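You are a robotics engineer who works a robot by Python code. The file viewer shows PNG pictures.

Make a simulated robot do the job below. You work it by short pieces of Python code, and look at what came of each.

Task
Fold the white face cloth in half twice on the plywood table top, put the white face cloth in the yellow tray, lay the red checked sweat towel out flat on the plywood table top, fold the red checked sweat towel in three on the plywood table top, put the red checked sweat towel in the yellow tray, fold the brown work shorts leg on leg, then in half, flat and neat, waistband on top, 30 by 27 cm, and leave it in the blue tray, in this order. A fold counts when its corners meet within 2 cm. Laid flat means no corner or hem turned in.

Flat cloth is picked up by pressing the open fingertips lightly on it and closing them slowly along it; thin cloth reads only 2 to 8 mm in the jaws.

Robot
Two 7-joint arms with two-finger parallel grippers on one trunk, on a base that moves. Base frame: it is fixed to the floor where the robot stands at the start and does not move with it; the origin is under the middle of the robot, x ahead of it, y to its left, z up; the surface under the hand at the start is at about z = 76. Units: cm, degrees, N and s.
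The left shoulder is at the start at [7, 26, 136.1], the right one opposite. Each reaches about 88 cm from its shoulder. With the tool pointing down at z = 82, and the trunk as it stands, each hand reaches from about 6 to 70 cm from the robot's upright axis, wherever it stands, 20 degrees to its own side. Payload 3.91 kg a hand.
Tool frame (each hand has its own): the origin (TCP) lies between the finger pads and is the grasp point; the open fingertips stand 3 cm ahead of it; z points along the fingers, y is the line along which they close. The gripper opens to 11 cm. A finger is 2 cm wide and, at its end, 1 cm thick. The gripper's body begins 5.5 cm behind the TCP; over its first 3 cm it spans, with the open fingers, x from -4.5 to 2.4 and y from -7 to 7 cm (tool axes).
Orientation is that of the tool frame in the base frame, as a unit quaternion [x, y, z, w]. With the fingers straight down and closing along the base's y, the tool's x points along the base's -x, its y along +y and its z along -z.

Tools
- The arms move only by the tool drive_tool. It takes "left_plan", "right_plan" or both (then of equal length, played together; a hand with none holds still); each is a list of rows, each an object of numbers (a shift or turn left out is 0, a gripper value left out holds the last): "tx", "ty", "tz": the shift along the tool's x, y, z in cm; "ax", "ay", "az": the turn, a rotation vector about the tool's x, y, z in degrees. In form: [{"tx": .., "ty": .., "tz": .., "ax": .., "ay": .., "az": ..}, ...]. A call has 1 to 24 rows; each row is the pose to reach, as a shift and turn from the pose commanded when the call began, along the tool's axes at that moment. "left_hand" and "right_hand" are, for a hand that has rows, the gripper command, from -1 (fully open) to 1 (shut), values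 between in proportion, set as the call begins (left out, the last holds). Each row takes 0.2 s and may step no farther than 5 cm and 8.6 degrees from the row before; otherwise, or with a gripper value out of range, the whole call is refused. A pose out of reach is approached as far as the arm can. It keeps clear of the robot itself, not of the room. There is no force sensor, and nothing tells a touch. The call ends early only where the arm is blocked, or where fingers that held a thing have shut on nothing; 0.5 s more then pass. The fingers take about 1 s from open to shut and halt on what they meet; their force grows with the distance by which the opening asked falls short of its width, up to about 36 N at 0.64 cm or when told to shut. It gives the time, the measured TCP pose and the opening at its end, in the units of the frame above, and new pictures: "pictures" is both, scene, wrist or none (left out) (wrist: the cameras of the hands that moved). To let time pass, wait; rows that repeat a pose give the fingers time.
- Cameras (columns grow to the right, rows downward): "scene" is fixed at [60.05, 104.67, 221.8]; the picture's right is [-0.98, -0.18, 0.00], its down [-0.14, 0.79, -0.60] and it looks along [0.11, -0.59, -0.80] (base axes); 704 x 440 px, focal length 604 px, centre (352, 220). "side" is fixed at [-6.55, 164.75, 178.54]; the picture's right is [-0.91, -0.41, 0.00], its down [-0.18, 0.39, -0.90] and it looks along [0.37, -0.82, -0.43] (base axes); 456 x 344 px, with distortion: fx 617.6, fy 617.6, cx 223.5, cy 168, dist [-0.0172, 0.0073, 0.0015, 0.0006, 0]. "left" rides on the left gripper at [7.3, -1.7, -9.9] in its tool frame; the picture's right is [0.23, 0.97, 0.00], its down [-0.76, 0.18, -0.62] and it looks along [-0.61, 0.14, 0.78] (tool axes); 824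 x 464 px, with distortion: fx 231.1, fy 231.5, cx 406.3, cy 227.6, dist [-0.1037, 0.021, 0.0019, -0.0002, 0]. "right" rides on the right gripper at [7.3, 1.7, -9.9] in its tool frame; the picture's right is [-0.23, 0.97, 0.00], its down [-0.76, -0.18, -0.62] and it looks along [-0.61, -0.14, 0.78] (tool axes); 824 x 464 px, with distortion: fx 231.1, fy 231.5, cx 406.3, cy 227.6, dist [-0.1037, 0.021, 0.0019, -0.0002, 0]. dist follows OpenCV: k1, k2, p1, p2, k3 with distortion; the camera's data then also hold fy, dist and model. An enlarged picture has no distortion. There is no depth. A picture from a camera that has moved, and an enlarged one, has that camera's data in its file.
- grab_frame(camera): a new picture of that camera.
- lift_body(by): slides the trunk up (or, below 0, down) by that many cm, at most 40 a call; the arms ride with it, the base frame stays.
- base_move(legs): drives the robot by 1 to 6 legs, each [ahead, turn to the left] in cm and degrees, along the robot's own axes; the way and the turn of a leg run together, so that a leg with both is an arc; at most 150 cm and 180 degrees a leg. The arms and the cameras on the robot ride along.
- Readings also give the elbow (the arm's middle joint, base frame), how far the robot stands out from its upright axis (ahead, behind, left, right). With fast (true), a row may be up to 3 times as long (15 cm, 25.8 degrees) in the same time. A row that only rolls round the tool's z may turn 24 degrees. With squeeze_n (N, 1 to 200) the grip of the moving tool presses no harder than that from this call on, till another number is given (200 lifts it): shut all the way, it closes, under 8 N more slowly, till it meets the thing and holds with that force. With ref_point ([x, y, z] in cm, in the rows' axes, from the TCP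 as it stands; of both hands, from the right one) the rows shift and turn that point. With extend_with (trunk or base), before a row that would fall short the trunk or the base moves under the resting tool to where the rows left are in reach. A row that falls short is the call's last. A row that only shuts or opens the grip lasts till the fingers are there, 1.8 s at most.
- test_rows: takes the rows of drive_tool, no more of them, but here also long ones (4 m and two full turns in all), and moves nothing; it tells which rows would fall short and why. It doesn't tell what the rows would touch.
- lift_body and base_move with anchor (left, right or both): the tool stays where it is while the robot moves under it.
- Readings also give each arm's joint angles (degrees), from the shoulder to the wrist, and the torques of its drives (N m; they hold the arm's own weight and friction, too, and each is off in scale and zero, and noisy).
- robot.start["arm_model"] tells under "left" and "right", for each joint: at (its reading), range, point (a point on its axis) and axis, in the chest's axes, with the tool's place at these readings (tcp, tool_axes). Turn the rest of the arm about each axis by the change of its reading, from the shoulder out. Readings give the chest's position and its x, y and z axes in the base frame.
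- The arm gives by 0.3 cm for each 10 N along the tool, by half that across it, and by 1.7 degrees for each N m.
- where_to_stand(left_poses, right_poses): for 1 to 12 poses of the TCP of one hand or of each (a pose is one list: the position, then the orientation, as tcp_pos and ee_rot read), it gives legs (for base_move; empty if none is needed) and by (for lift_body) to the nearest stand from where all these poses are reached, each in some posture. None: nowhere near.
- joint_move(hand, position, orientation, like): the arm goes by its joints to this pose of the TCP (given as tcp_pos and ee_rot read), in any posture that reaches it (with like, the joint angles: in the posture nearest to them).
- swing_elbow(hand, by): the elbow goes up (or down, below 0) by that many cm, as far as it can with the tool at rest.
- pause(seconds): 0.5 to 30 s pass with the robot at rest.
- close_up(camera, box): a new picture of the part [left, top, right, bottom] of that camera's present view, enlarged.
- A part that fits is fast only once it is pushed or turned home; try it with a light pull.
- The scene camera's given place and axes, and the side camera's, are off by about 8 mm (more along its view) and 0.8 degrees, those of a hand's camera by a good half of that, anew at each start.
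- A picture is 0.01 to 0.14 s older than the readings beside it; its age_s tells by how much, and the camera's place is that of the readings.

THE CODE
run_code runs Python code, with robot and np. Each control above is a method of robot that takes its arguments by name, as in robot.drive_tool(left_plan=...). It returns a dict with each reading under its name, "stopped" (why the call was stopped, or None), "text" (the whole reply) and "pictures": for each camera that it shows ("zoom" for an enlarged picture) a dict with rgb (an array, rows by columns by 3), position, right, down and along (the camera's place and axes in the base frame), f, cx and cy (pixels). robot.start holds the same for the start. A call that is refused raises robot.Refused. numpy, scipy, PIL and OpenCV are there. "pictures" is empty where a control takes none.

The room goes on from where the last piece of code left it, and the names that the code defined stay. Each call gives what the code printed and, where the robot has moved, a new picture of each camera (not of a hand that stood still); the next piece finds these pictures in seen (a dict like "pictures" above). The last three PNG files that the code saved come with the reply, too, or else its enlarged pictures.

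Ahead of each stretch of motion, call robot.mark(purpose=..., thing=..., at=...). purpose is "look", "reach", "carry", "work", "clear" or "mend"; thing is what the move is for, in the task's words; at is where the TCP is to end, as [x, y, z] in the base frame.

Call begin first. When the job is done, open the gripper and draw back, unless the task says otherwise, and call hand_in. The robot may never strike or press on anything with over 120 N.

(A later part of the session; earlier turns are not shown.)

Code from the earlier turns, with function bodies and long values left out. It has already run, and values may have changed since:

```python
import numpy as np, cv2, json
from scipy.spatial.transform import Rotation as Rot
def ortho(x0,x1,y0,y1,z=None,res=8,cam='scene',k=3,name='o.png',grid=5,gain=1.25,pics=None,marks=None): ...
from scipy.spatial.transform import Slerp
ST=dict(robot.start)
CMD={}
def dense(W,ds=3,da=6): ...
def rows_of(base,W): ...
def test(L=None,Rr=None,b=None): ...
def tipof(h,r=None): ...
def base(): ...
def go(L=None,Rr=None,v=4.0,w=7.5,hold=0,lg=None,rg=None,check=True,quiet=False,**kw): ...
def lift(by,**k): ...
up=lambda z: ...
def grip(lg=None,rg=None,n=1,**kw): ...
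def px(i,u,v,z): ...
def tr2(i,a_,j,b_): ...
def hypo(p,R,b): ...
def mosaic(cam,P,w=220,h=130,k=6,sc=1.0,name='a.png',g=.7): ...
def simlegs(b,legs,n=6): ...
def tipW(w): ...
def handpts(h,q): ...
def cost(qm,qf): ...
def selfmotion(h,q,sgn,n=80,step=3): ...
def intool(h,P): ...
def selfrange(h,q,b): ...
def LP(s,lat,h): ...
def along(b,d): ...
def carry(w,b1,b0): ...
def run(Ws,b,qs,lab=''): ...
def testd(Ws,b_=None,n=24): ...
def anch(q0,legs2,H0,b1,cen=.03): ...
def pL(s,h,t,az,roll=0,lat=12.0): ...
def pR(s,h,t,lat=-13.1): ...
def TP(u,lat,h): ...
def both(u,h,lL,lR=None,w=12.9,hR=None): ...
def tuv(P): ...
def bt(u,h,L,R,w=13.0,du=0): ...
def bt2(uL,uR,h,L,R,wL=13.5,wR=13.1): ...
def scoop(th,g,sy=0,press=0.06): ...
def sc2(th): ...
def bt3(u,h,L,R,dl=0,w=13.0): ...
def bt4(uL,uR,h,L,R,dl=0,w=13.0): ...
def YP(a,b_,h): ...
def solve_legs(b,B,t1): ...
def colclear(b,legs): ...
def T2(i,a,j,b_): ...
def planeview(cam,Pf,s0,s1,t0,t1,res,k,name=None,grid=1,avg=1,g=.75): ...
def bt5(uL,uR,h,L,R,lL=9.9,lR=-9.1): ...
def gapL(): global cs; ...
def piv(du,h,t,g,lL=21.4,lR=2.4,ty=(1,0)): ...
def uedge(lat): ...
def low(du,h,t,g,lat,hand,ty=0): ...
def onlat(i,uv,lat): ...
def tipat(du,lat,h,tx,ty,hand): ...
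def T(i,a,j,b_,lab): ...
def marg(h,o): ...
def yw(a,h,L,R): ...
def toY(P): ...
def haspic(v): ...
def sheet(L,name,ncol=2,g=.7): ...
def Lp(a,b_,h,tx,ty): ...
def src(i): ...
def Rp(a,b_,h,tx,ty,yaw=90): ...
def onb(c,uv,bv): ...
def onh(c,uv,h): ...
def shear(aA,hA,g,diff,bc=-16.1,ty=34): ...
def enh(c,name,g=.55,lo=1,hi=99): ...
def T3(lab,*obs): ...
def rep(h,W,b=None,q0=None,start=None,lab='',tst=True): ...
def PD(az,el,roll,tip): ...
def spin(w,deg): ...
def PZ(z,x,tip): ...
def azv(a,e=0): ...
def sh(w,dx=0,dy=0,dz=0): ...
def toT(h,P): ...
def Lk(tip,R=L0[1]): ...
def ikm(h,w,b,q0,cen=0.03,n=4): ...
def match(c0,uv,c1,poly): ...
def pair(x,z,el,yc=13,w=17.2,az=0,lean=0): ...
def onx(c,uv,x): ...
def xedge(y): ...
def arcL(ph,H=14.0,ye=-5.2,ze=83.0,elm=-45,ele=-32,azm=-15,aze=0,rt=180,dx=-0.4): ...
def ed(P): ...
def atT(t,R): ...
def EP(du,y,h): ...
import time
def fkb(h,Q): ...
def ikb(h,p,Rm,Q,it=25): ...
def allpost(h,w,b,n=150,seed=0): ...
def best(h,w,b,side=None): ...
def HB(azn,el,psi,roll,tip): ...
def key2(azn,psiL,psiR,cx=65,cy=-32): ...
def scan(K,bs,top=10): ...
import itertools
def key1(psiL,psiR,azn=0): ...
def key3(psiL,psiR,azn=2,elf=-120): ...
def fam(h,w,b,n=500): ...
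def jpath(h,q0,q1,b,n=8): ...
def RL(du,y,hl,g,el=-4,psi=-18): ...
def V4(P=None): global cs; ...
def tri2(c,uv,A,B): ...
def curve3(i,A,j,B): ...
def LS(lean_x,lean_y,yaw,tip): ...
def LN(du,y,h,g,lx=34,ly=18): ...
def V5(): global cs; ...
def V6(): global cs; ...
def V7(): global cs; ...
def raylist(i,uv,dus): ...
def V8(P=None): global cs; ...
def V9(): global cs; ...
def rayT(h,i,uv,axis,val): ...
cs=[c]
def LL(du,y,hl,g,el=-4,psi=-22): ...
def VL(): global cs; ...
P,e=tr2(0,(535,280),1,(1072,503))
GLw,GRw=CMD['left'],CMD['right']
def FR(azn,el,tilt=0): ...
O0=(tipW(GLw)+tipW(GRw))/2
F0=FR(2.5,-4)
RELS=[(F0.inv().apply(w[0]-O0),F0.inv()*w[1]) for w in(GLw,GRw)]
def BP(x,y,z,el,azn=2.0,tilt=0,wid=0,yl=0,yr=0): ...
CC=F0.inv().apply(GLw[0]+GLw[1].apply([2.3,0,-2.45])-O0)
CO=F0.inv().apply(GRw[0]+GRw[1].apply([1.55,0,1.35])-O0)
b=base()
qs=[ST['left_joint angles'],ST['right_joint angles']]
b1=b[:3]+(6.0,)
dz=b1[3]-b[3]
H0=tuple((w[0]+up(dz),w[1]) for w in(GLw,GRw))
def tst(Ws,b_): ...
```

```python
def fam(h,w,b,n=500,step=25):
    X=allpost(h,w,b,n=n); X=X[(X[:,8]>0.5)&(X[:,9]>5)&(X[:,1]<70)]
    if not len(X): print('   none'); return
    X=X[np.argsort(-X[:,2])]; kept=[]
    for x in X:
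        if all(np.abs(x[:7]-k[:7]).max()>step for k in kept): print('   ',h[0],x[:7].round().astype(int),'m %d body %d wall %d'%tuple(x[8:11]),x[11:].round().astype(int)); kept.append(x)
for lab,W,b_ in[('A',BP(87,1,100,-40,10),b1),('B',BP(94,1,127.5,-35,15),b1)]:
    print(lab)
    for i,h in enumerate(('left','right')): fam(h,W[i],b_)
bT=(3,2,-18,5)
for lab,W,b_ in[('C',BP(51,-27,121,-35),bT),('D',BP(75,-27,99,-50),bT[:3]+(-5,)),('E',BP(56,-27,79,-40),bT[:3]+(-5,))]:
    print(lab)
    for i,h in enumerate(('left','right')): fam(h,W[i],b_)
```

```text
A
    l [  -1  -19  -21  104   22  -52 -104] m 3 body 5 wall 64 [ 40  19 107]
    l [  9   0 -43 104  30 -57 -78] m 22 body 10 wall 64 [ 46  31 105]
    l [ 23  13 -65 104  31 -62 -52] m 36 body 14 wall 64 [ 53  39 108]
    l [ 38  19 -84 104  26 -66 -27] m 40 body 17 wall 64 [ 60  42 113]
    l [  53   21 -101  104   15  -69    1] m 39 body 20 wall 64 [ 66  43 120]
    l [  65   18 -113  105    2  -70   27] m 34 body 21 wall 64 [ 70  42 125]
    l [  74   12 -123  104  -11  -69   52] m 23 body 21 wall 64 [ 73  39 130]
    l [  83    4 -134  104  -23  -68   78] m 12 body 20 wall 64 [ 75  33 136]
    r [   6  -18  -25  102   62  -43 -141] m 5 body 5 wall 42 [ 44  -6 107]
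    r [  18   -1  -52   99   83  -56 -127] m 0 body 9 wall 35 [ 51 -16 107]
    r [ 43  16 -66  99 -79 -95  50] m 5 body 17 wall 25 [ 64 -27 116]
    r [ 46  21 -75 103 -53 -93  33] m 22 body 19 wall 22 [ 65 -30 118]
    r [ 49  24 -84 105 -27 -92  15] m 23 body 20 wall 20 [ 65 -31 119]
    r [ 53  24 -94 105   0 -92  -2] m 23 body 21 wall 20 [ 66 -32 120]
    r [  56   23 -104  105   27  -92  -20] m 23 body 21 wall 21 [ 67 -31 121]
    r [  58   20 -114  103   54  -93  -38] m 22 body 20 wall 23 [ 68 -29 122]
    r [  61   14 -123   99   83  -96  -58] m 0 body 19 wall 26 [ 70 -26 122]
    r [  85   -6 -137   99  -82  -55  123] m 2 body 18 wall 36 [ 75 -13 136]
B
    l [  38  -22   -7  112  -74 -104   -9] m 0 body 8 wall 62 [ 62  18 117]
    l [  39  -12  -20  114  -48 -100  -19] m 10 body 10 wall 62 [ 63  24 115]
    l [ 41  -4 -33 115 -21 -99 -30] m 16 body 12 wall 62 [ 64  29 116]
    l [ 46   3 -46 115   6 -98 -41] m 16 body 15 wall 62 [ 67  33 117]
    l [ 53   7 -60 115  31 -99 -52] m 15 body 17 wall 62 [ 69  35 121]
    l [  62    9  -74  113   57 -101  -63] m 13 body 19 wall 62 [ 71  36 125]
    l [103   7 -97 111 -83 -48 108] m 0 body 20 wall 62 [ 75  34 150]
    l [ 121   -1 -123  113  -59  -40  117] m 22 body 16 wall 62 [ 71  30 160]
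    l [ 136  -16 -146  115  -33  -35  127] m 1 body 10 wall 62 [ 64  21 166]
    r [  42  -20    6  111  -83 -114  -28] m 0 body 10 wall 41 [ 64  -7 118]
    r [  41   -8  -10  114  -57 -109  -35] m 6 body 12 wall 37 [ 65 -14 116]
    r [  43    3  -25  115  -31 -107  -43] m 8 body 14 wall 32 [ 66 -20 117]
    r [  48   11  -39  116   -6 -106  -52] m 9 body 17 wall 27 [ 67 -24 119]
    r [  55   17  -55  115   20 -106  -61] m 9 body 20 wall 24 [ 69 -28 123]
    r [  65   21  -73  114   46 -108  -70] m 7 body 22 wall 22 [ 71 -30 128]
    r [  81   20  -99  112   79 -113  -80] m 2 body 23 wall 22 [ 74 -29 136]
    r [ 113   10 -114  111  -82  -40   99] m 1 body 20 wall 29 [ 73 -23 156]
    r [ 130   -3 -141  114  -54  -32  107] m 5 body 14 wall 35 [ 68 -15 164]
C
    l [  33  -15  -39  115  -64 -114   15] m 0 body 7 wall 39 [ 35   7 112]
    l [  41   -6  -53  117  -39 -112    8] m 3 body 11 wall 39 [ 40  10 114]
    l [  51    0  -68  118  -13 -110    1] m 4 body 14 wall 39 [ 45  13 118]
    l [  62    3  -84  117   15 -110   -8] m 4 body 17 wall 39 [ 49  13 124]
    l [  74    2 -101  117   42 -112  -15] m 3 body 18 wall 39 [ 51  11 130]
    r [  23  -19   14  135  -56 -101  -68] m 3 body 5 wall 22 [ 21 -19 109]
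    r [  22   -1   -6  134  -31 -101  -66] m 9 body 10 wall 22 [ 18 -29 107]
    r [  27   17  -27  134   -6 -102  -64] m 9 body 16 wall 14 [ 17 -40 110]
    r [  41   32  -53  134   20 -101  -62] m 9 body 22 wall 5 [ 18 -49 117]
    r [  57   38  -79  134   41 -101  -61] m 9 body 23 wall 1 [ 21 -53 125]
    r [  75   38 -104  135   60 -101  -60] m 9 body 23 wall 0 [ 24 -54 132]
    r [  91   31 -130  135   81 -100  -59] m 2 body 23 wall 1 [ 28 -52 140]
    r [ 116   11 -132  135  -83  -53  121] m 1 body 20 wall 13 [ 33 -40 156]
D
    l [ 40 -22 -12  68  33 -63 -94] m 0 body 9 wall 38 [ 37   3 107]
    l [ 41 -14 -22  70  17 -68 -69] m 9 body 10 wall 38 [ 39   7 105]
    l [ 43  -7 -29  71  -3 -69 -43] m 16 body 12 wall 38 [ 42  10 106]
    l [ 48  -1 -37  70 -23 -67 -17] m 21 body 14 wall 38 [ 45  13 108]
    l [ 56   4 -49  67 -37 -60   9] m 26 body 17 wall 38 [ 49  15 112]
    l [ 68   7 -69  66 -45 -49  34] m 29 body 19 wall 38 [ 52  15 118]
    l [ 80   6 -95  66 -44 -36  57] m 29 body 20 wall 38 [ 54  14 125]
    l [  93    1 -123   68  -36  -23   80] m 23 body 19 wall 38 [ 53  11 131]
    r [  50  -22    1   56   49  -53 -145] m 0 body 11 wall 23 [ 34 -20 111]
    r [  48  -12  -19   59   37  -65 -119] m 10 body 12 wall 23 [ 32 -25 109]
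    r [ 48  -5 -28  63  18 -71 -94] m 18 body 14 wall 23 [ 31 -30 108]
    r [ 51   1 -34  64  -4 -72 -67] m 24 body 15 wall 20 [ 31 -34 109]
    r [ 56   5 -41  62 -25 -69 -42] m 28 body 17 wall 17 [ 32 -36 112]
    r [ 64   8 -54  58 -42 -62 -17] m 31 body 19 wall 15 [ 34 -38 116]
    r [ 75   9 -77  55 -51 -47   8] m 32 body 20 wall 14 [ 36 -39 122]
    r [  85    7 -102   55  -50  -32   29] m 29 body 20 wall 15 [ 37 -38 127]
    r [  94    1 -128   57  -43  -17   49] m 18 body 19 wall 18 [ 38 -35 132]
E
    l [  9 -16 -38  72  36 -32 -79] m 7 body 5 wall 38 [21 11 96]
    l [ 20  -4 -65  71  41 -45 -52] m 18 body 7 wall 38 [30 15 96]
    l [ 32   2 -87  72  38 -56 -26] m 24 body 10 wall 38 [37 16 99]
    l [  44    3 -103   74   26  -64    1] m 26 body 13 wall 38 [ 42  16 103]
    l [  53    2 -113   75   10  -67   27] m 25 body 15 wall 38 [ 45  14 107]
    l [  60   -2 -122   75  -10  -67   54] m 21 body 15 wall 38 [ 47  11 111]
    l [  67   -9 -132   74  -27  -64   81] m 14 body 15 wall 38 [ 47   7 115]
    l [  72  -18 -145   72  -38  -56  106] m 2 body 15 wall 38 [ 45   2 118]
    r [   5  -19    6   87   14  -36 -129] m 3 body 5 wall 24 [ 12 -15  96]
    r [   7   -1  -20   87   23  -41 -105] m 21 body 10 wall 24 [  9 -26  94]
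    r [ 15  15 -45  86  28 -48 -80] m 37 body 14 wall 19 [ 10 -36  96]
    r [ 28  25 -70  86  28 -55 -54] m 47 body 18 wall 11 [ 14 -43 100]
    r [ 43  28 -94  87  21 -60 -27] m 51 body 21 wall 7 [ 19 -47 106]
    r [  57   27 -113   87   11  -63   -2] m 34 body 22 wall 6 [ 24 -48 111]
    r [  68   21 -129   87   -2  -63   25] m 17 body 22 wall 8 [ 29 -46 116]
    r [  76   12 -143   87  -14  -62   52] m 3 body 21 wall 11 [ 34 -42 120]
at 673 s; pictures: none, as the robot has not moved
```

```python
def dp(h,Wb,q0,n=260,jump=22):
    """Wb: list of (pose,base); bottleneck-best posture chain"""
    prev=np.array([q0],float); val=np.array([99.]); chain=[]
    for k,(w,b_) in enumerate(Wb):
        X=allpost(h,w,b_,n=n,seed=k); X=X[X[:,8]>0] if len(X) else X
        if not len(X): return -99,k,chain
        Dm=np.abs(X[:,None,:7]-prev[None]).max(2); V=np.where(Dm<jump,val[None],-99).max(1); V=np.minimum(V,X[:,7])
        ok=V>-50
        if not ok.any(): return -99,k,chain
        prev=X[ok,:7]; val=V[ok]; chain.append(X[ok][np.argmax(val+0.01*X[ok,7])])
    return round(val.max()),len(Wb),chain
def dens2(K,ds=4,da=6):
    out=[]
    for (A,ba),(B,bb) in zip(K[:-1],K[1:]):
        A2=[carry(w,ba,bb) for w in A]
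        D=[dense([A2[i],B[i]],ds,da) for i in(0,1)]; n=max(len(d) for d in D)
        for t in np.linspace(0,1,n)[1:]:
            out.append((tuple((A2[i][0]*(1-t)+B[i][0]*t,Slerp([0,1],Rot.concatenate([A2[i][1],B[i][1]]))(t)) for i in(0,1)),bb))
    return out
def real(K):
    L=[hypo(*k[0][0],k[1]) for k in K]; R_=[hypo(*k[0][1],k[1]) for k in K]
    return robot.test_rows(left_plan=rows_of(CMD['left'],L),right_plan=rows_of(CMD['right'],R_))['text']
t0=time.time()
for mid,top in [((90,-3,98,-35,22),(98,-1,127.5,-30,20)),((92,-2,97,-45,20),(100,0,127.5,-35,18)),((92,0,98,-30,20),(98,1,127.5,-15,18)),((95,0,100,-40,20),(102,1,127.5,-25,18))]:
    K=[(H0,b1),(BP(*mid),b1),(BP(*top),b1)]; Dn=dens2(K)
    for i,h in enumerate(('left','right')):
        r=dp(h,[(d[0][i],d[1]) for d in Dn],qs[i]); print(mid,top,h,r[0],r[1],len(Dn),r[2][-1][:7].round() if r[2] else '')
    print('    ',real(Dn[::max(1,len(Dn)//20)][-23:]+[Dn[-1]])[:150])
print(time.time()-t0)
```

```text
(90, -3, 98, -35, 22) (98, -1, 127.5, -30, 20) left 21 15 15 [ 56.   5. -58. 106.   0. -94. -22.]
(90, -3, 98, -35, 22) (98, -1, 127.5, -30, 20) right 22 15 15 [ 45.  12. -33. 111.  -1. -90. -63.]
     every row is in reach
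(92, -2, 97, -45, 20) (100, 0, 127.5, -35, 18) left 23 16 16 [ 50.   0. -45. 102.   3. -92. -38.]
(92, -2, 97, -45, 20) (100, 0, 127.5, -35, 18) right 21 16 16 [ 49.   9. -33. 104.  -2. -94. -64.]
     every row is in reach
(92, 0, 98, -30, 20) (98, 1, 127.5, -15, 18) left 26 14 14 [ 76.  16. -90. 110.  -1. -89.   6.]
(92, 0, 98, -30, 20) (98, 1, 127.5, -15, 18) right 21 14 14 [ 71.  27. -92. 111.  51. -82. -53.]
     left hand would fall short: row 14, 15 (row 14: the arm would meet the other arm; short by 0.6 cm and 0.0 degrees; another posture of the arm reaches 
(95, 0, 100, -40, 20) (102, 1, 127.5, -25, 18) left 26 14 14 [ 62.   9. -55. 100. -42. -83.  15.]
(95, 0, 100, -40, 20) (102, 1, 127.5, -25, 18) right 21 14 14 [ 60.  18. -46. 100. -47. -81.  -3.]
     every row is in reach
4.6192967891693115
at 673 s; pictures: scene, side
```

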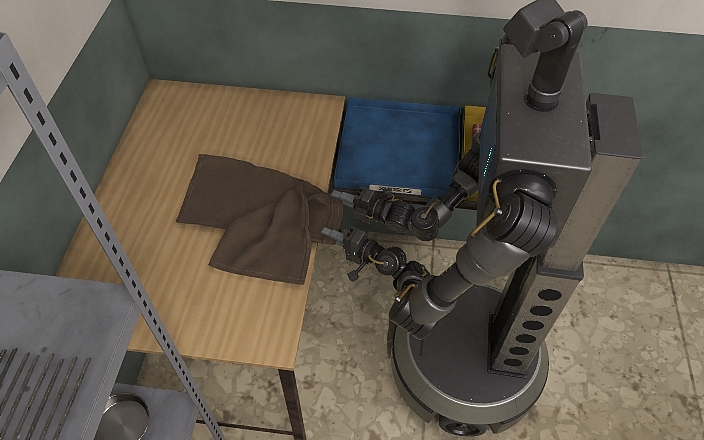

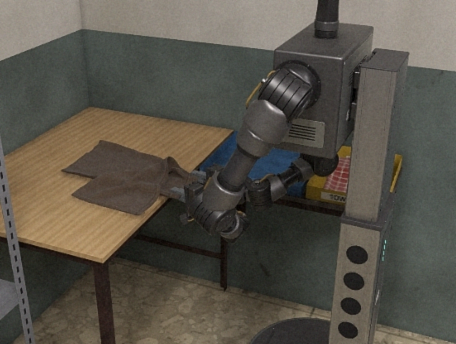

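```python
mid,top=(90,-3,98,-35,22),(98,-1,127.5,-30,20)
K0=[(H0,b1),(BP(*mid),b1),(BP(*top),b1)]
qtop=[dp(h,[(d[0][i],d[1]) for d in dens2(K0)],qs[i])[2][-1][:7] for i,h in enumerate(('left','right'))]
def KT(bT,elC=-28,yT=-27,low=-8):
    bl=bT[:3]+(low,)
    return [(BP(50.5,yT,123,elC),bT),(BP(59,yT,116,elC-6),bT),(BP(68,yT,107,-40),bT),(BP(68,yT,107+low-bT[3],-40),bl),(BP(74,yT,98,-40),bl),(BP(67,yT,91,-45),bl),(BP(56.5,yT,79,-40),bl)]
res=[]
for bx,by,hd in itertools.product((-6,-2,2),(-2,2.5,6.7),(-14,-20,-26)):
    bT=(bx,by,hd,6); K=KT(bT,low=-4); K=K[:3]+K[4:]
    Dn=dens2([K0[-1]]+K,5,7)
    r=[dp(h,[(d[0][i],d[1]) for d in Dn],qtop[i],n=160,jump=26) for i,h in enumerate(('left','right'))]
    res.append((min(r[0][0],r[1][0]),bT,r[0][:2],r[1][:2],len(Dn)))
res.sort(key=lambda r:-r[0])
for r in res[:14]: print(r)
```

```text
(12, (-2, 6.7, -14, 6), (12, 18), (14, 18), 18)
(12, (-2, 6.7, -20, 6), (12, 16), (20, 16), 16)
(10, (-6, 2.5, -14, 6), (16, 17), (10, 17), 17)
(10, (-2, 2.5, -20, 6), (10, 16), (10, 16), 16)
(9, (-2, 2.5, -14, 6), (15, 17), (9, 17), 17)
(8, (-2, 6.7, -26, 6), (8, 16), (15, 16), 16)
(7, (2, 6.7, -14, 6), (11, 18), (7, 18), 18)
(6, (2, 6.7, -20, 6), (6, 17), (12, 17), 17)
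(5, (-2, 2.5, -26, 6), (5, 16), (12, 16), 16)
(5, (2, 2.5, -14, 6), (8, 18), (5, 18), 18)
(3, (2, 2.5, -20, 6), (3, 17), (8, 17), 17)
(2, (2, 6.7, -26, 6), (2, 17), (18, 17), 17)
(-1, (-2, -2, -26, 6), (4, 17), (-1, 17), 17)
(-2, (-2, -2, -20, 6), (8, 17), (-2, 17), 17)
at 673 s; pictures: none, as the robot has not moved
```

```python
bT=(-1.5,6.7,-17,6)
K=KT(bT,low=-4); K=K[:3]+K[4:]
Dn=dens2(K0,9,14)+dens2([K0[-1]]+K,7,12); print(len(Dn))
print(real([K0[0]]+Dn)[:300] if len(Dn)<24 else 'too many')
print(simlegs(base(),[[-32.3,0],[0,-17.3]])[-1], [tipW(carry(w,b1,bT)).round(1) for w in K0[-1][0]])
```

```text
19
left hand would fall short: row 10 (row 10: the arm would meet the robot's body; short by 5.6 cm and 1.0 degrees; the last pose is in reach with the trunk moved by -5.0 cm; with extend_with the robot looks for a place from which the rows are in reach)
(np.float64(-1.4995572395918817), np.float64(6.530878368245147), -17.0, -6.9) [array([ 60.4, -13.7, 127.3]), array([ 60.4, -27.6, 127.7])]
at 673 s; pictures: scene, side
```

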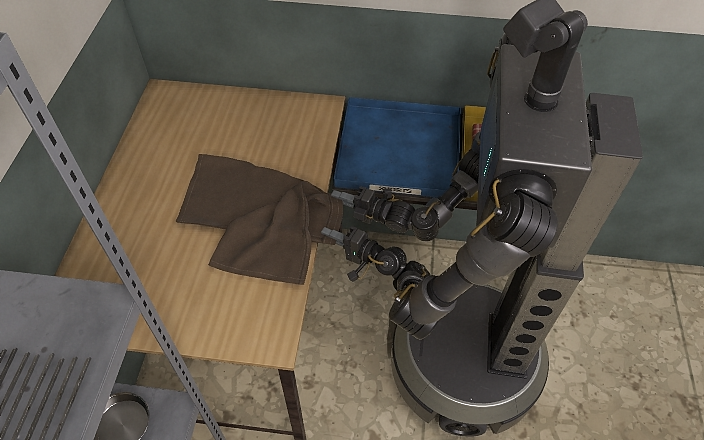

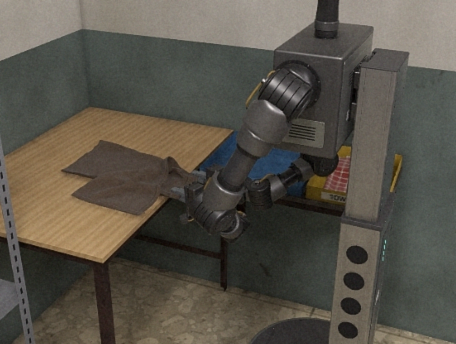

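```python
robot.mark(purpose='work',thing='brown work shorts',at=[float(x) for x in BP(*top)[1][0]])
lift(12.8)
b1=base()
W=[BP(90,-3,99,-35,22),BP(94.5,-2,114,-32,21),BP(*top)]
print(testd(W)[:200])
go([w[0] for w in W[:2]],[w[1] for w in W[:2]],v=2.5,w=5)
def VH(P=None,k=1):
    global cs
    P=(tipof('left')+tipof('right'))/2+[0,0,-20] if P is None else P
    cs=[mosaic('side',P,w=200,h=230,k=3,sc=1.25,name=None),mosaic('scene',P,w=230,h=230,k=3,sc=1.25,name=None)]
    for c in cs: c['rgb']=enh(c,None,g=.6)
    sheet(cs,'a.png',g=.8)
VH()
```

```text
l tip [83.31  7.55 93.26] err [0. 0. 0.] [0. 0. 0.] gap 0.59 q [  28   11 -107   71   70  -20  -46] el [54.7, 36.9, 108.4]
r tip [83.06 -6.35 93.36] err [0. 0. 0.] [0. 0. 0.] gap 0.63 q [  1  -2 -50  73  66   2 -79] el [40.7, -15.2, 104.4]
t 675.1 base (30.8, 6.7, 0.3, 5.9) stopped None
every row is in reach
l tip [ 92.19   4.52 113.91] err [-0.13 -0.09  0.1 ] [ 0.1 -0.3  0.3] gap 0.59 q [  63    3 -104   97   79  -90  -54] el [71.0, 31.8, 124.0]
r tip [ 96.63  -8.75 114.29] err [-0.05 -0.15  0.1 ] [ 0.3  0.1 -0.3] gap 0.63 q [  32   14  -49  109   54  -75 -104] el [59.6, -26.1, 111.6]
t 678.4 base (30.8, 6.7, 0.3, 5.9) stopped None
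at 680 s; pictures: scene, right, left, side, a.png
```

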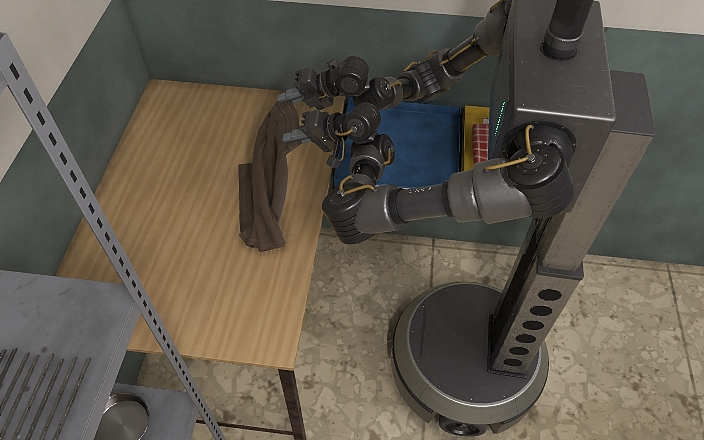

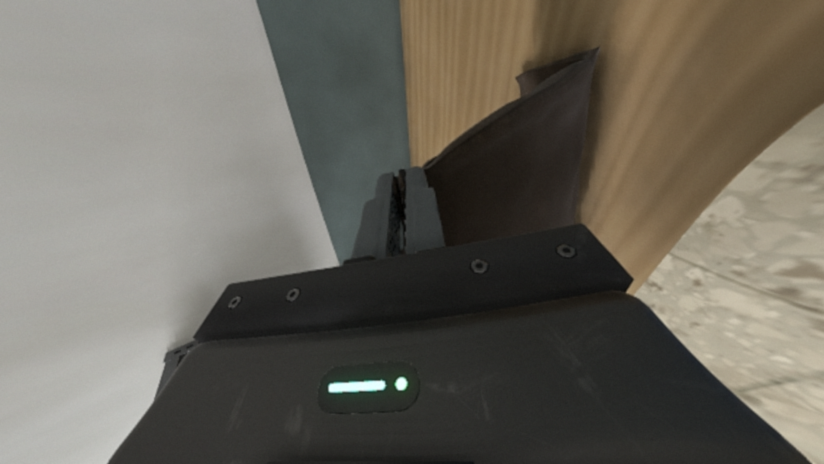

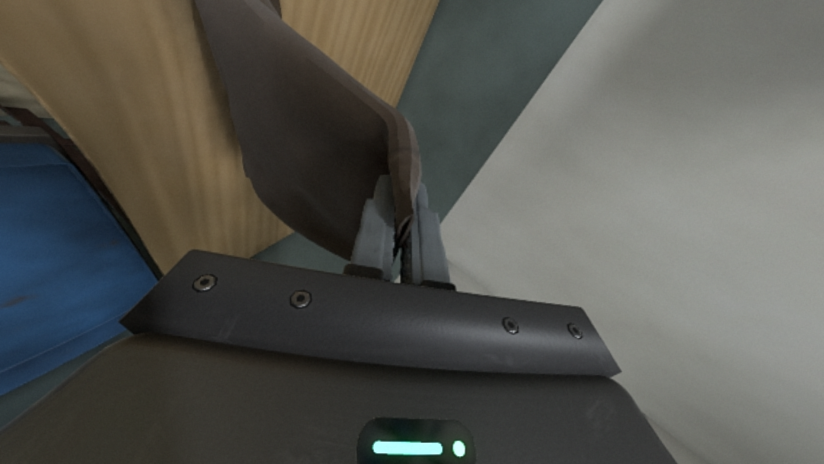

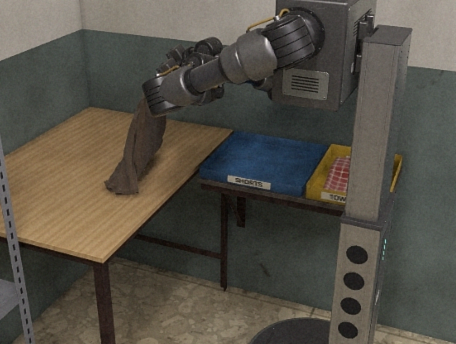

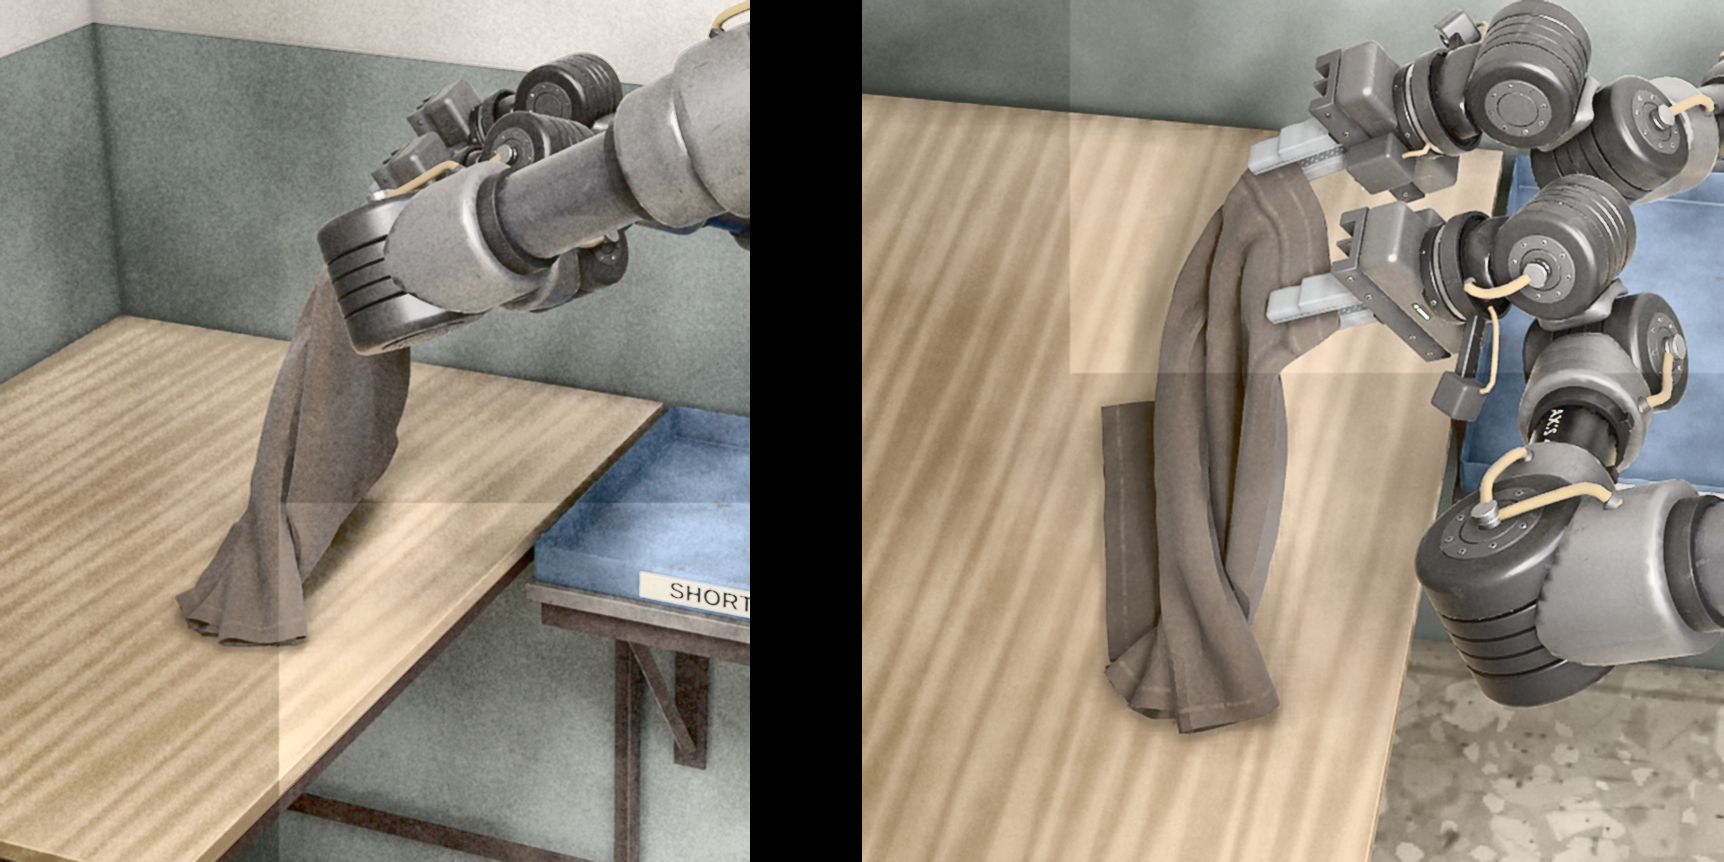

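```python
W=[BP(*top)]
print(testd(W)[:200])
go([w[0] for w in W],[w[1] for w in W],v=2.8,w=5)
VH()
```

```text
every row is in reach
l tip [ 95.78   5.55 127.44] err [-0.17 -0.09  0.11] [ 0.  -0.5  0.1] gap 0.59 q [ 68   5 -84 103  62 -97 -57] el [73.0, 33.4, 128.2]
r tip [ 99.99  -7.81 127.73] err [-0.07 -0.18  0.05] [-0.1 -0.   0.1] gap 0.63 q [  56   17  -59  108   64  -93 -103] el [69.5, -27.4, 122.5]
t 682.7 base (30.8, 6.7, 0.3, 5.8) stopped None
at 688 s; pictures: scene, right, left, side, a.png
```

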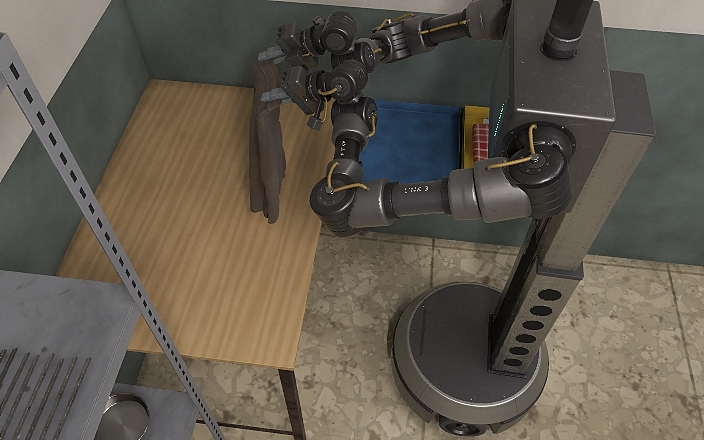

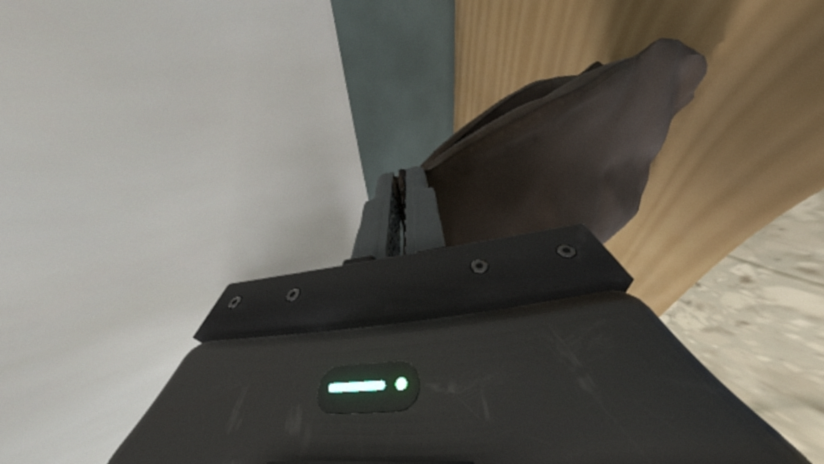

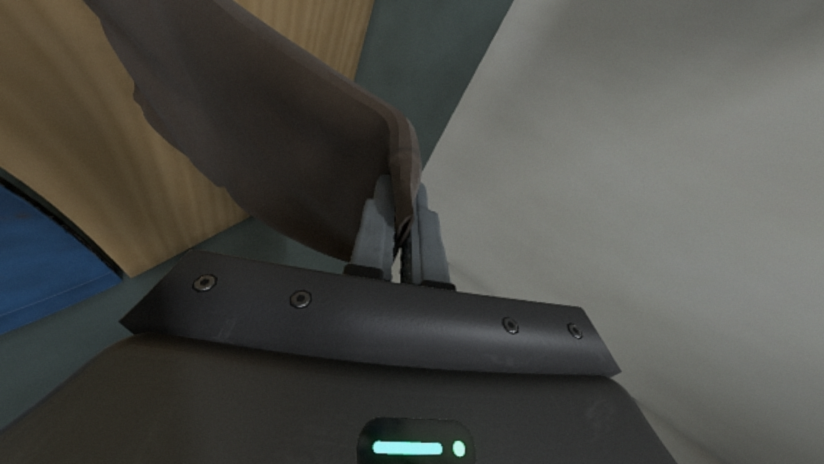

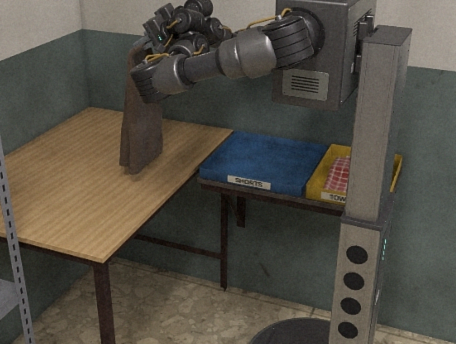

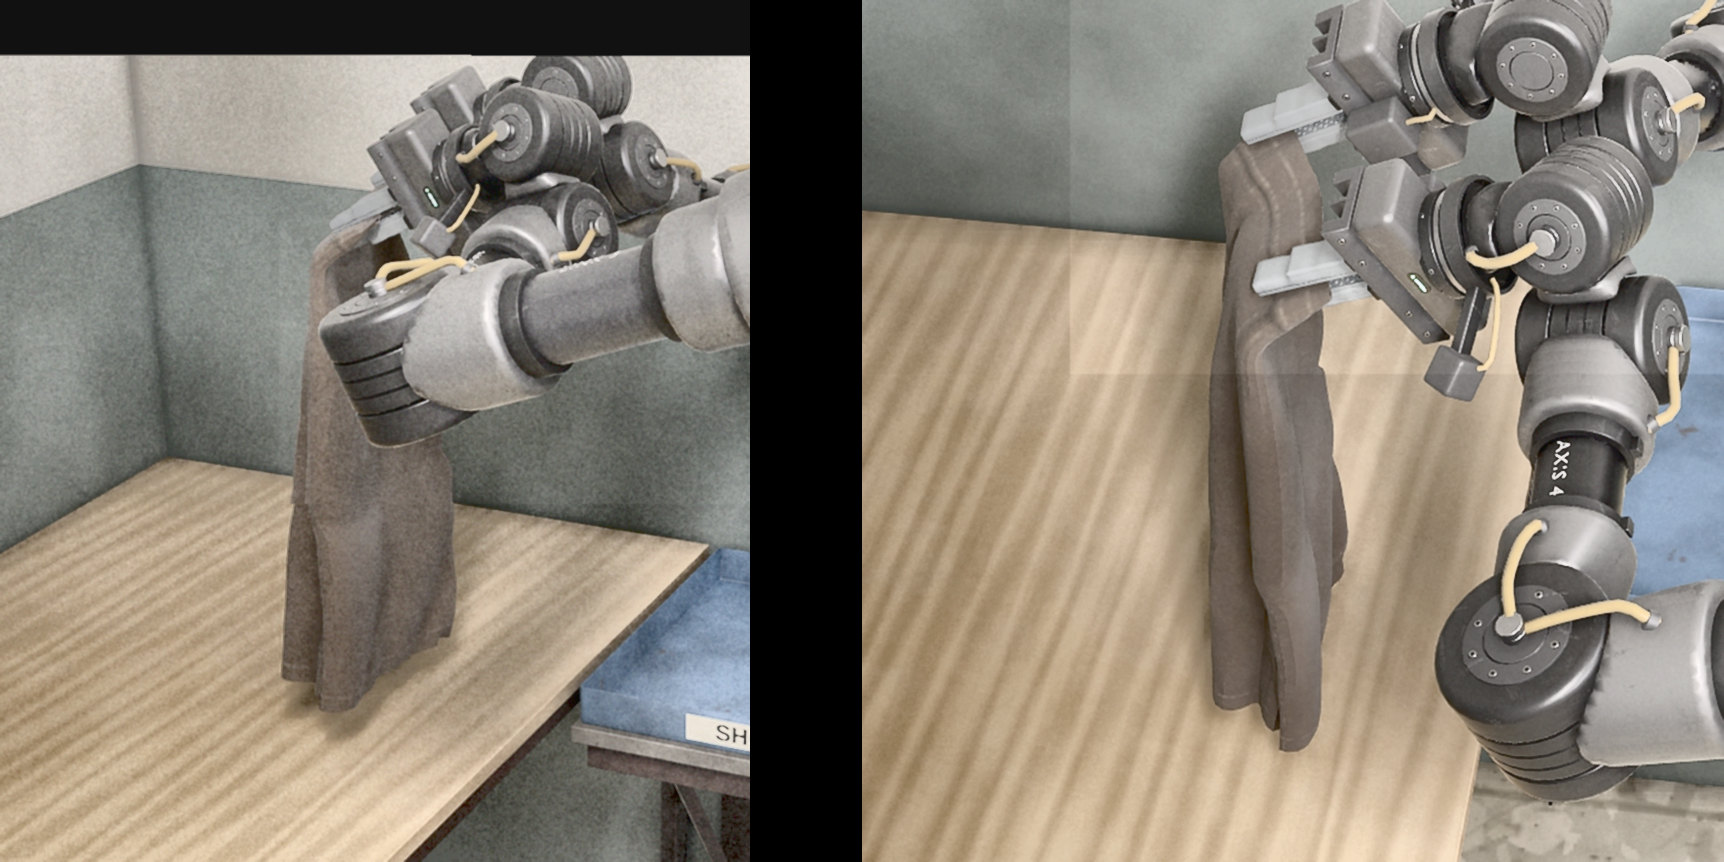

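```python
P=np.array([100,-3,86.])
cs=[mosaic('side',P+[0,0,4],w=76,h=86,k=6,sc=1.45,name=None),mosaic('scene',P+[0,3,2],w=80,h=110,k=6,sc=1.13,name=None),mosaic('right',P+[0,-4,10],w=330,h=260,k=3,sc=.75,name=None),mosaic('left',P+[0,4,14],w=330,h=260,k=3,sc=.75,name=None)]
for c in cs: c['rgb']=enh(c,None,g=.6)
sheet(cs,'a.png',g=.8);
```

```text
at 688 s; pictures: a.png
```

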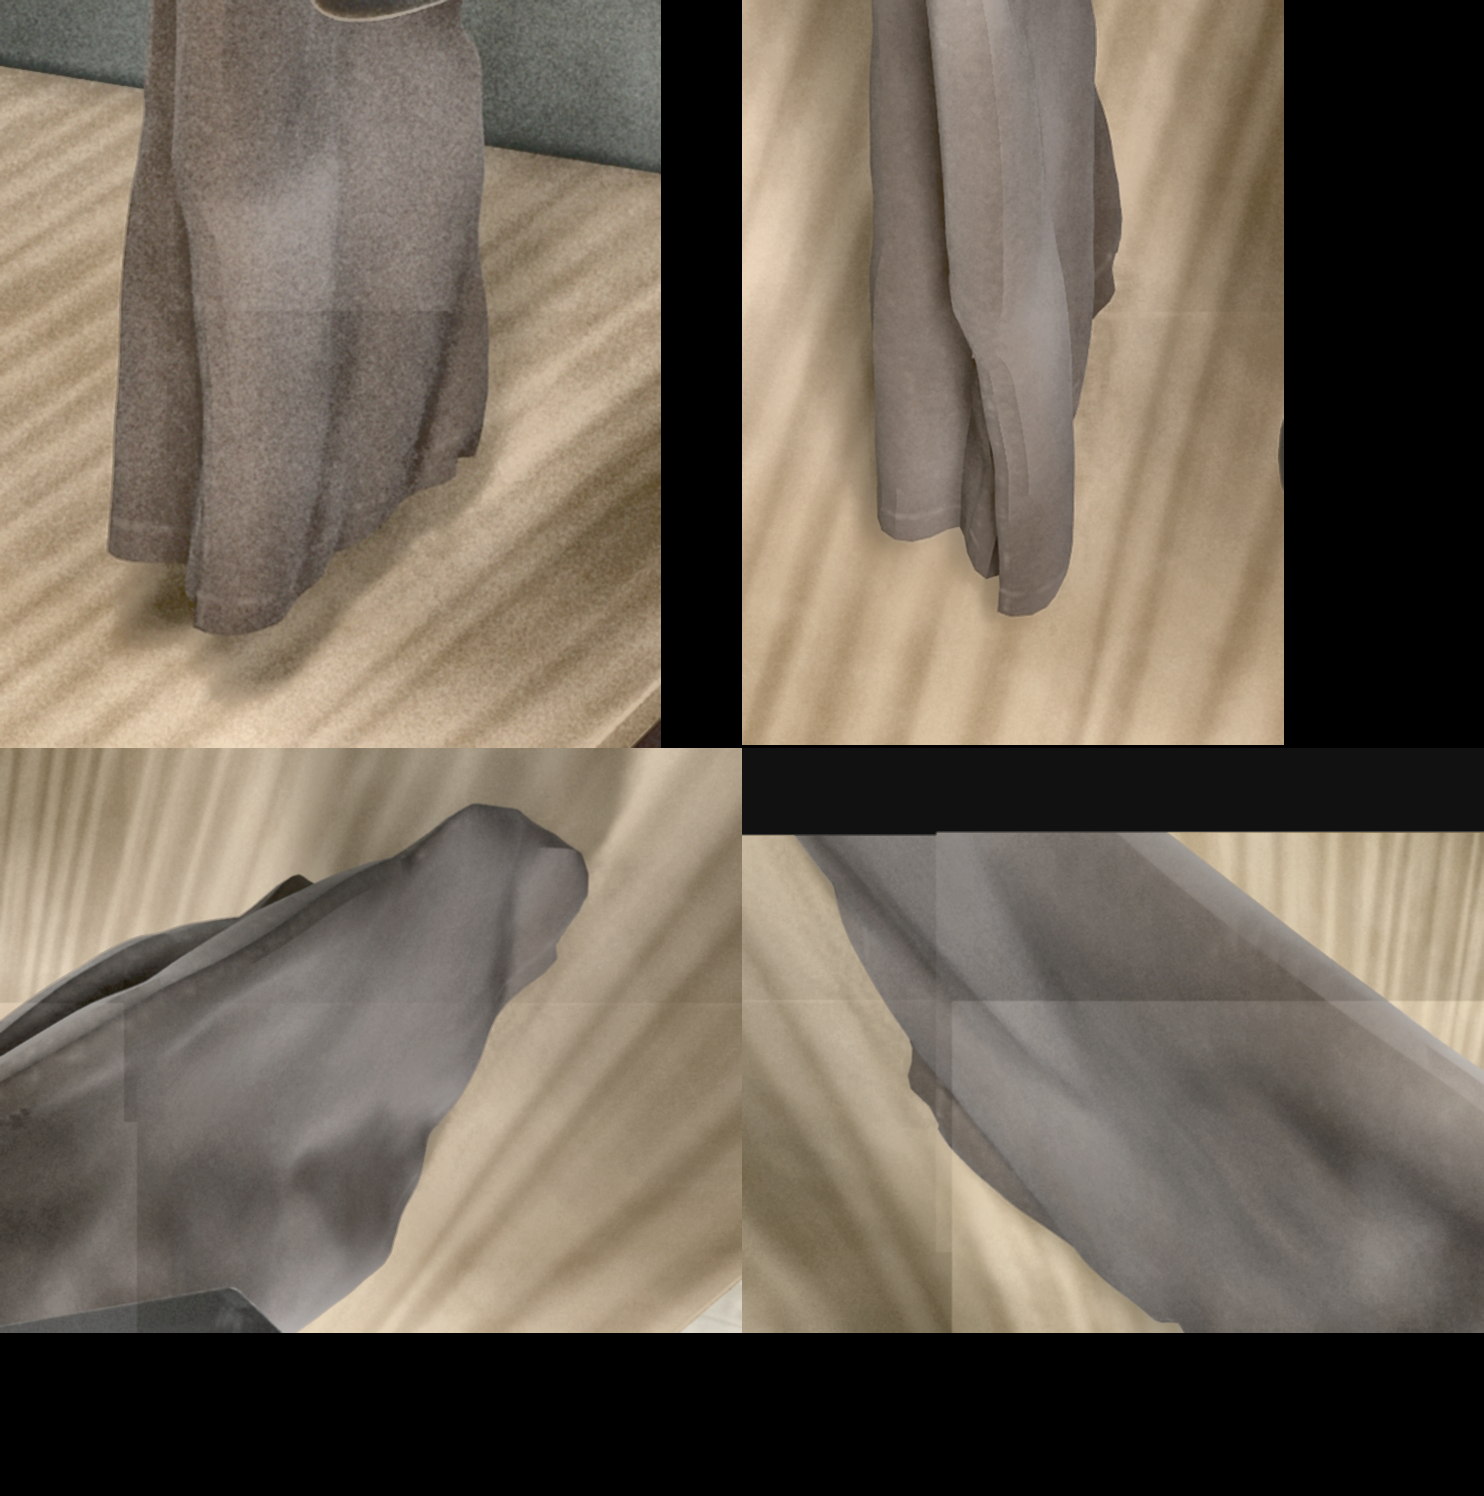

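```python
Fz=Rot.from_euler('z',20,degrees=True); Oc=np.array([98,-1,127.5])
def bf(P): return Fz.inv().apply(P-Oc).round(1)
for lab,a in [('R inner',(0,(195,628),1,(998,610))),('R bulge',(0,(280,622),1,(1062,590))),('L inner',(0,(188,595),1,(990,577))),('L bulge',(0,(110,552),1,(882,530))),('L b2',(0,(130,560),1,(895,541))),('crotch',(0,(180,200),1,(975,358))),('R outer',(0,(475,455),1,(1120,235))),('R outer r',(0,(475,455),2,(585,860))),('R o2',(0,(456,478),2,(556,958))),('R o2s',(1,(1114,290),2,(556,958))),('R o3',(1,(1110,258),2,(556,945)))]:
    P,e=tr2(*a); print(lab,P.round(1),bf(P),e)
for uv in[(475,805),(520,810),(585,860),(300,877),(500,1005),(430,1135),(385,1260)]: print(uv,bf(px(2,*uv,84)))
```

```text
R inner [98.4 10.1 84.9] [  4.2  10.3 -42.6] 0.0
R bulge [95.9  8.4 84.8] [  1.3   9.6 -42.7] 0.23
L inner [99.   9.4 85.9] [  4.5   9.4 -41.6] 0.15
L bulge [103.9   7.5  85.9] [  8.5   6.  -41.6] 0.04
L b2 [103.2   7.7  85.7] [  7.8   6.4 -41.8] 0.25
crotch [ 96.9  11.6 103.4] [  3.3  12.2 -24.1] 0.1
R outer [ 98.9 -12.7  82.6] [ -3.1 -11.3 -44.9] 0.24
R outer r [ 99.8 -13.4  82.1] [ -2.5 -12.2 -45.4] 0.15
R o2 [98.3 -9.3 83.1] [ -2.5  -7.9 -44.4] 0.14
R o2s [98.3 -9.3 83.1] [ -2.5  -7.9 -44.4] 0.13
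R o3 [ 98.4 -10.   84.4] [ -2.6  -8.6 -43.1] 0.03
(475, 805) [  1.3 -16.3 -43.5]
(520, 810) [ -0.4 -15.3 -43.5]
(585, 860) [ -2.8 -12.1 -43.5]
(300, 877) [  8.7 -16.1 -43.5]
(500, 1005) [ -1.   -6.1 -43.5]
(430, 1135) [  0.8   1.  -43.5]
(385, 1260) [  1.9   9.6 -43.5]
at 688 s; pictures: none, as the robot has not moved
```

```python
def poseScore(W,bs):
    return [max(min(best(h,W[i],b_,None)[7],40) for b_ in bs) for i,h in enumerate(('left','right'))]
def both(W,bxyh,dzs):
    out=[]
    for dz in dzs:
        s=[]
        for i,h in enumerate(('left','right')):
            X=allpost(h,W[i],bxyh+(dz,),n=90); X=X[X[:,2]<0] if len(X) else X
            s.append(int(X[:,7].max()) if len(X) else -99)
        out.append((min(s),dz,s))
    return max(out)
t0=time.time()
P1=[('T1',BP(97,-26,125,-30),(6,)),('T3',BP(74,-27,106,-50),(6,-4)),('T4',BP(57,-27.5,99,-60),(6,-4,-14)),('T4v',BP(57,-27.5,99,-85),(6,-4,-14)),('T6',BP(76,-27,80,-90),(-4,-14,-22)),('T6b',BP(76,-27,80,-108),(-4,-14,-22))]
for bx,by,hd in itertools.product((16,23,30),(1,7),(-20,-28,-36)):
    print((bx,by,hd),' '.join('%s %d(%d)%s'%((lab,)+both(W,(bx,by,hd),dzs)) for lab,W,dzs in P1))
print(time.time()-t0)
```

```text
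(16, 1, -20) T1 23(6)[37, 23] T3 27(6)[31, 27] T4 20(6)[26, 20] T4v 13(-4)[24, 13] T6 15(-14)[30, 15] T6b -99(-4)[-99, -99]
(16, 1, -28) T1 2(6)[47, 2] T3 25(6)[31, 25] T4 22(6)[22, 23] T4v 18(-14)[22, 18] T6 5(-22)[30, 5] T6b -99(-4)[28, -99]
(16, 1, -36) T1 -99(6)[44, -99] T3 21(6)[27, 21] T4 19(6)[19, 26] T4v 14(-14)[14, 14] T6 -99(-4)[43, -99] T6b -99(-4)[39, -99]
(16, 7, -20) T1 27(6)[27, 28] T3 25(6)[25, 35] T4 20(6)[20, 26] T4v 14(-14)[18, 14] T6 17(-14)[17, 20] T6b -99(-4)[-99, -99]
(16, 7, -28) T1 -99(6)[40, -99] T3 31(6)[32, 31] T4 24(6)[24, 27] T4v 16(-14)[25, 16] T6 9(-22)[32, 9] T6b -99(-4)[-99, -99]
(16, 7, -36) T1 -99(6)[47, -99] T3 26(6)[28, 26] T4 21(6)[21, 30] T4v 20(6)[32, 20] T6 -99(-4)[41, -99] T6b -99(-4)[32, -99]
(23, 1, -20) T1 24(6)[37, 24] T3 23(6)[26, 23] T4 15(6)[19, 15] T4v 9(6)[17, 9] T6 21(-4)[29, 21] T6b 6(-14)[29, 6]
(23, 1, -28) T1 19(6)[37, 19] T3 22(6)[22, 24] T4 15(6)[15, 20] T4v 15(-14)[15, 15] T6 12(-4)[40, 12] T6b 3(-22)[35, 3]
(23, 1, -36) T1 8(6)[30, 8] T3 18(6)[18, 25] T4 11(6)[11, 22] T4v 13(-4)[13, 14] T6 3(-14)[36, 3] T6b -99(-4)[40, -99]
(23, 7, -20) T1 29(6)[29, 30] T3 23(6)[23, 29] T4 16(6)[18, 16] T4v 11(-14)[13, 11] T6 18(-4)[18, 26] T6b 12(-14)[17, 12]
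(23, 7, -28) T1 26(6)[39, 26] T3 24(6)[24, 33] T4 18(6)[18, 23] T4v 16(-14)[19, 16] T6 15(-4)[31, 15] T6b 8(-22)[35, 8]
(23, 7, -36) T1 12(6)[34, 12] T3 20(6)[20, 30] T4 14(6)[14, 27] T4v 15(-14)[15, 19] T6 7(-14)[37, 7] T6b -99(-4)[40, -99]
(30, 1, -20) T1 26(6)[30, 26] T3 17(6)[17, 20] T4 5(6)[12, 5] T4v 7(6)[13, 7] T6 18(-4)[31, 18] T6b 9(-4)[28, 9]
(30, 1, -28) T1 21(6)[24, 21] T3 13(6)[13, 22] T4 8(6)[8, 10] T4v 7(6)[14, 7] T6 18(-4)[39, 18] T6b 10(-4)[39, 10]
(30, 1, -36) T1 17(6)[20, 17] T3 9(6)[9, 25] T4 3(6)[3, 16] T4v 9(6)[13, 9] T6 11(-4)[42, 11] T6b 2(-14)[37, 2]
(30, 7, -20) T1 27(6)[27, 31] T3 20(6)[20, 21] T4 7(6)[14, 7] T4v 5(6)[8, 5] T6 19(-4)[21, 19] T6b 15(-4)[16, 15]
(30, 7, -28) T1 26(6)[26, 27] T3 15(6)[15, 28] T4 11(6)[11, 12] T4v 8(-4)[8, 8] T6 22(-4)[32, 22] T6b 14(-4)[30, 14]
(30, 7, -36) T1 21(6)[21, 23] T3 11(6)[11, 29] T4 7(6)[7, 18] T4v 8(6)[15, 8] T6 15(-4)[40, 15] T6b 6(-14)[38, 6]
10.214359760284424
at 688 s; pictures: none, as the robot has not moved
```

```python
o=ortho(42,92,-56,-8,z=79.9,res=16,k=5,name='a.png',gain=1.7)
o=ortho(42,92,-56,-8,z=76.3,res=16,k=5,name='b.png',gain=1.7)
```

```text
at 688 s; pictures: a.png, b.png
```

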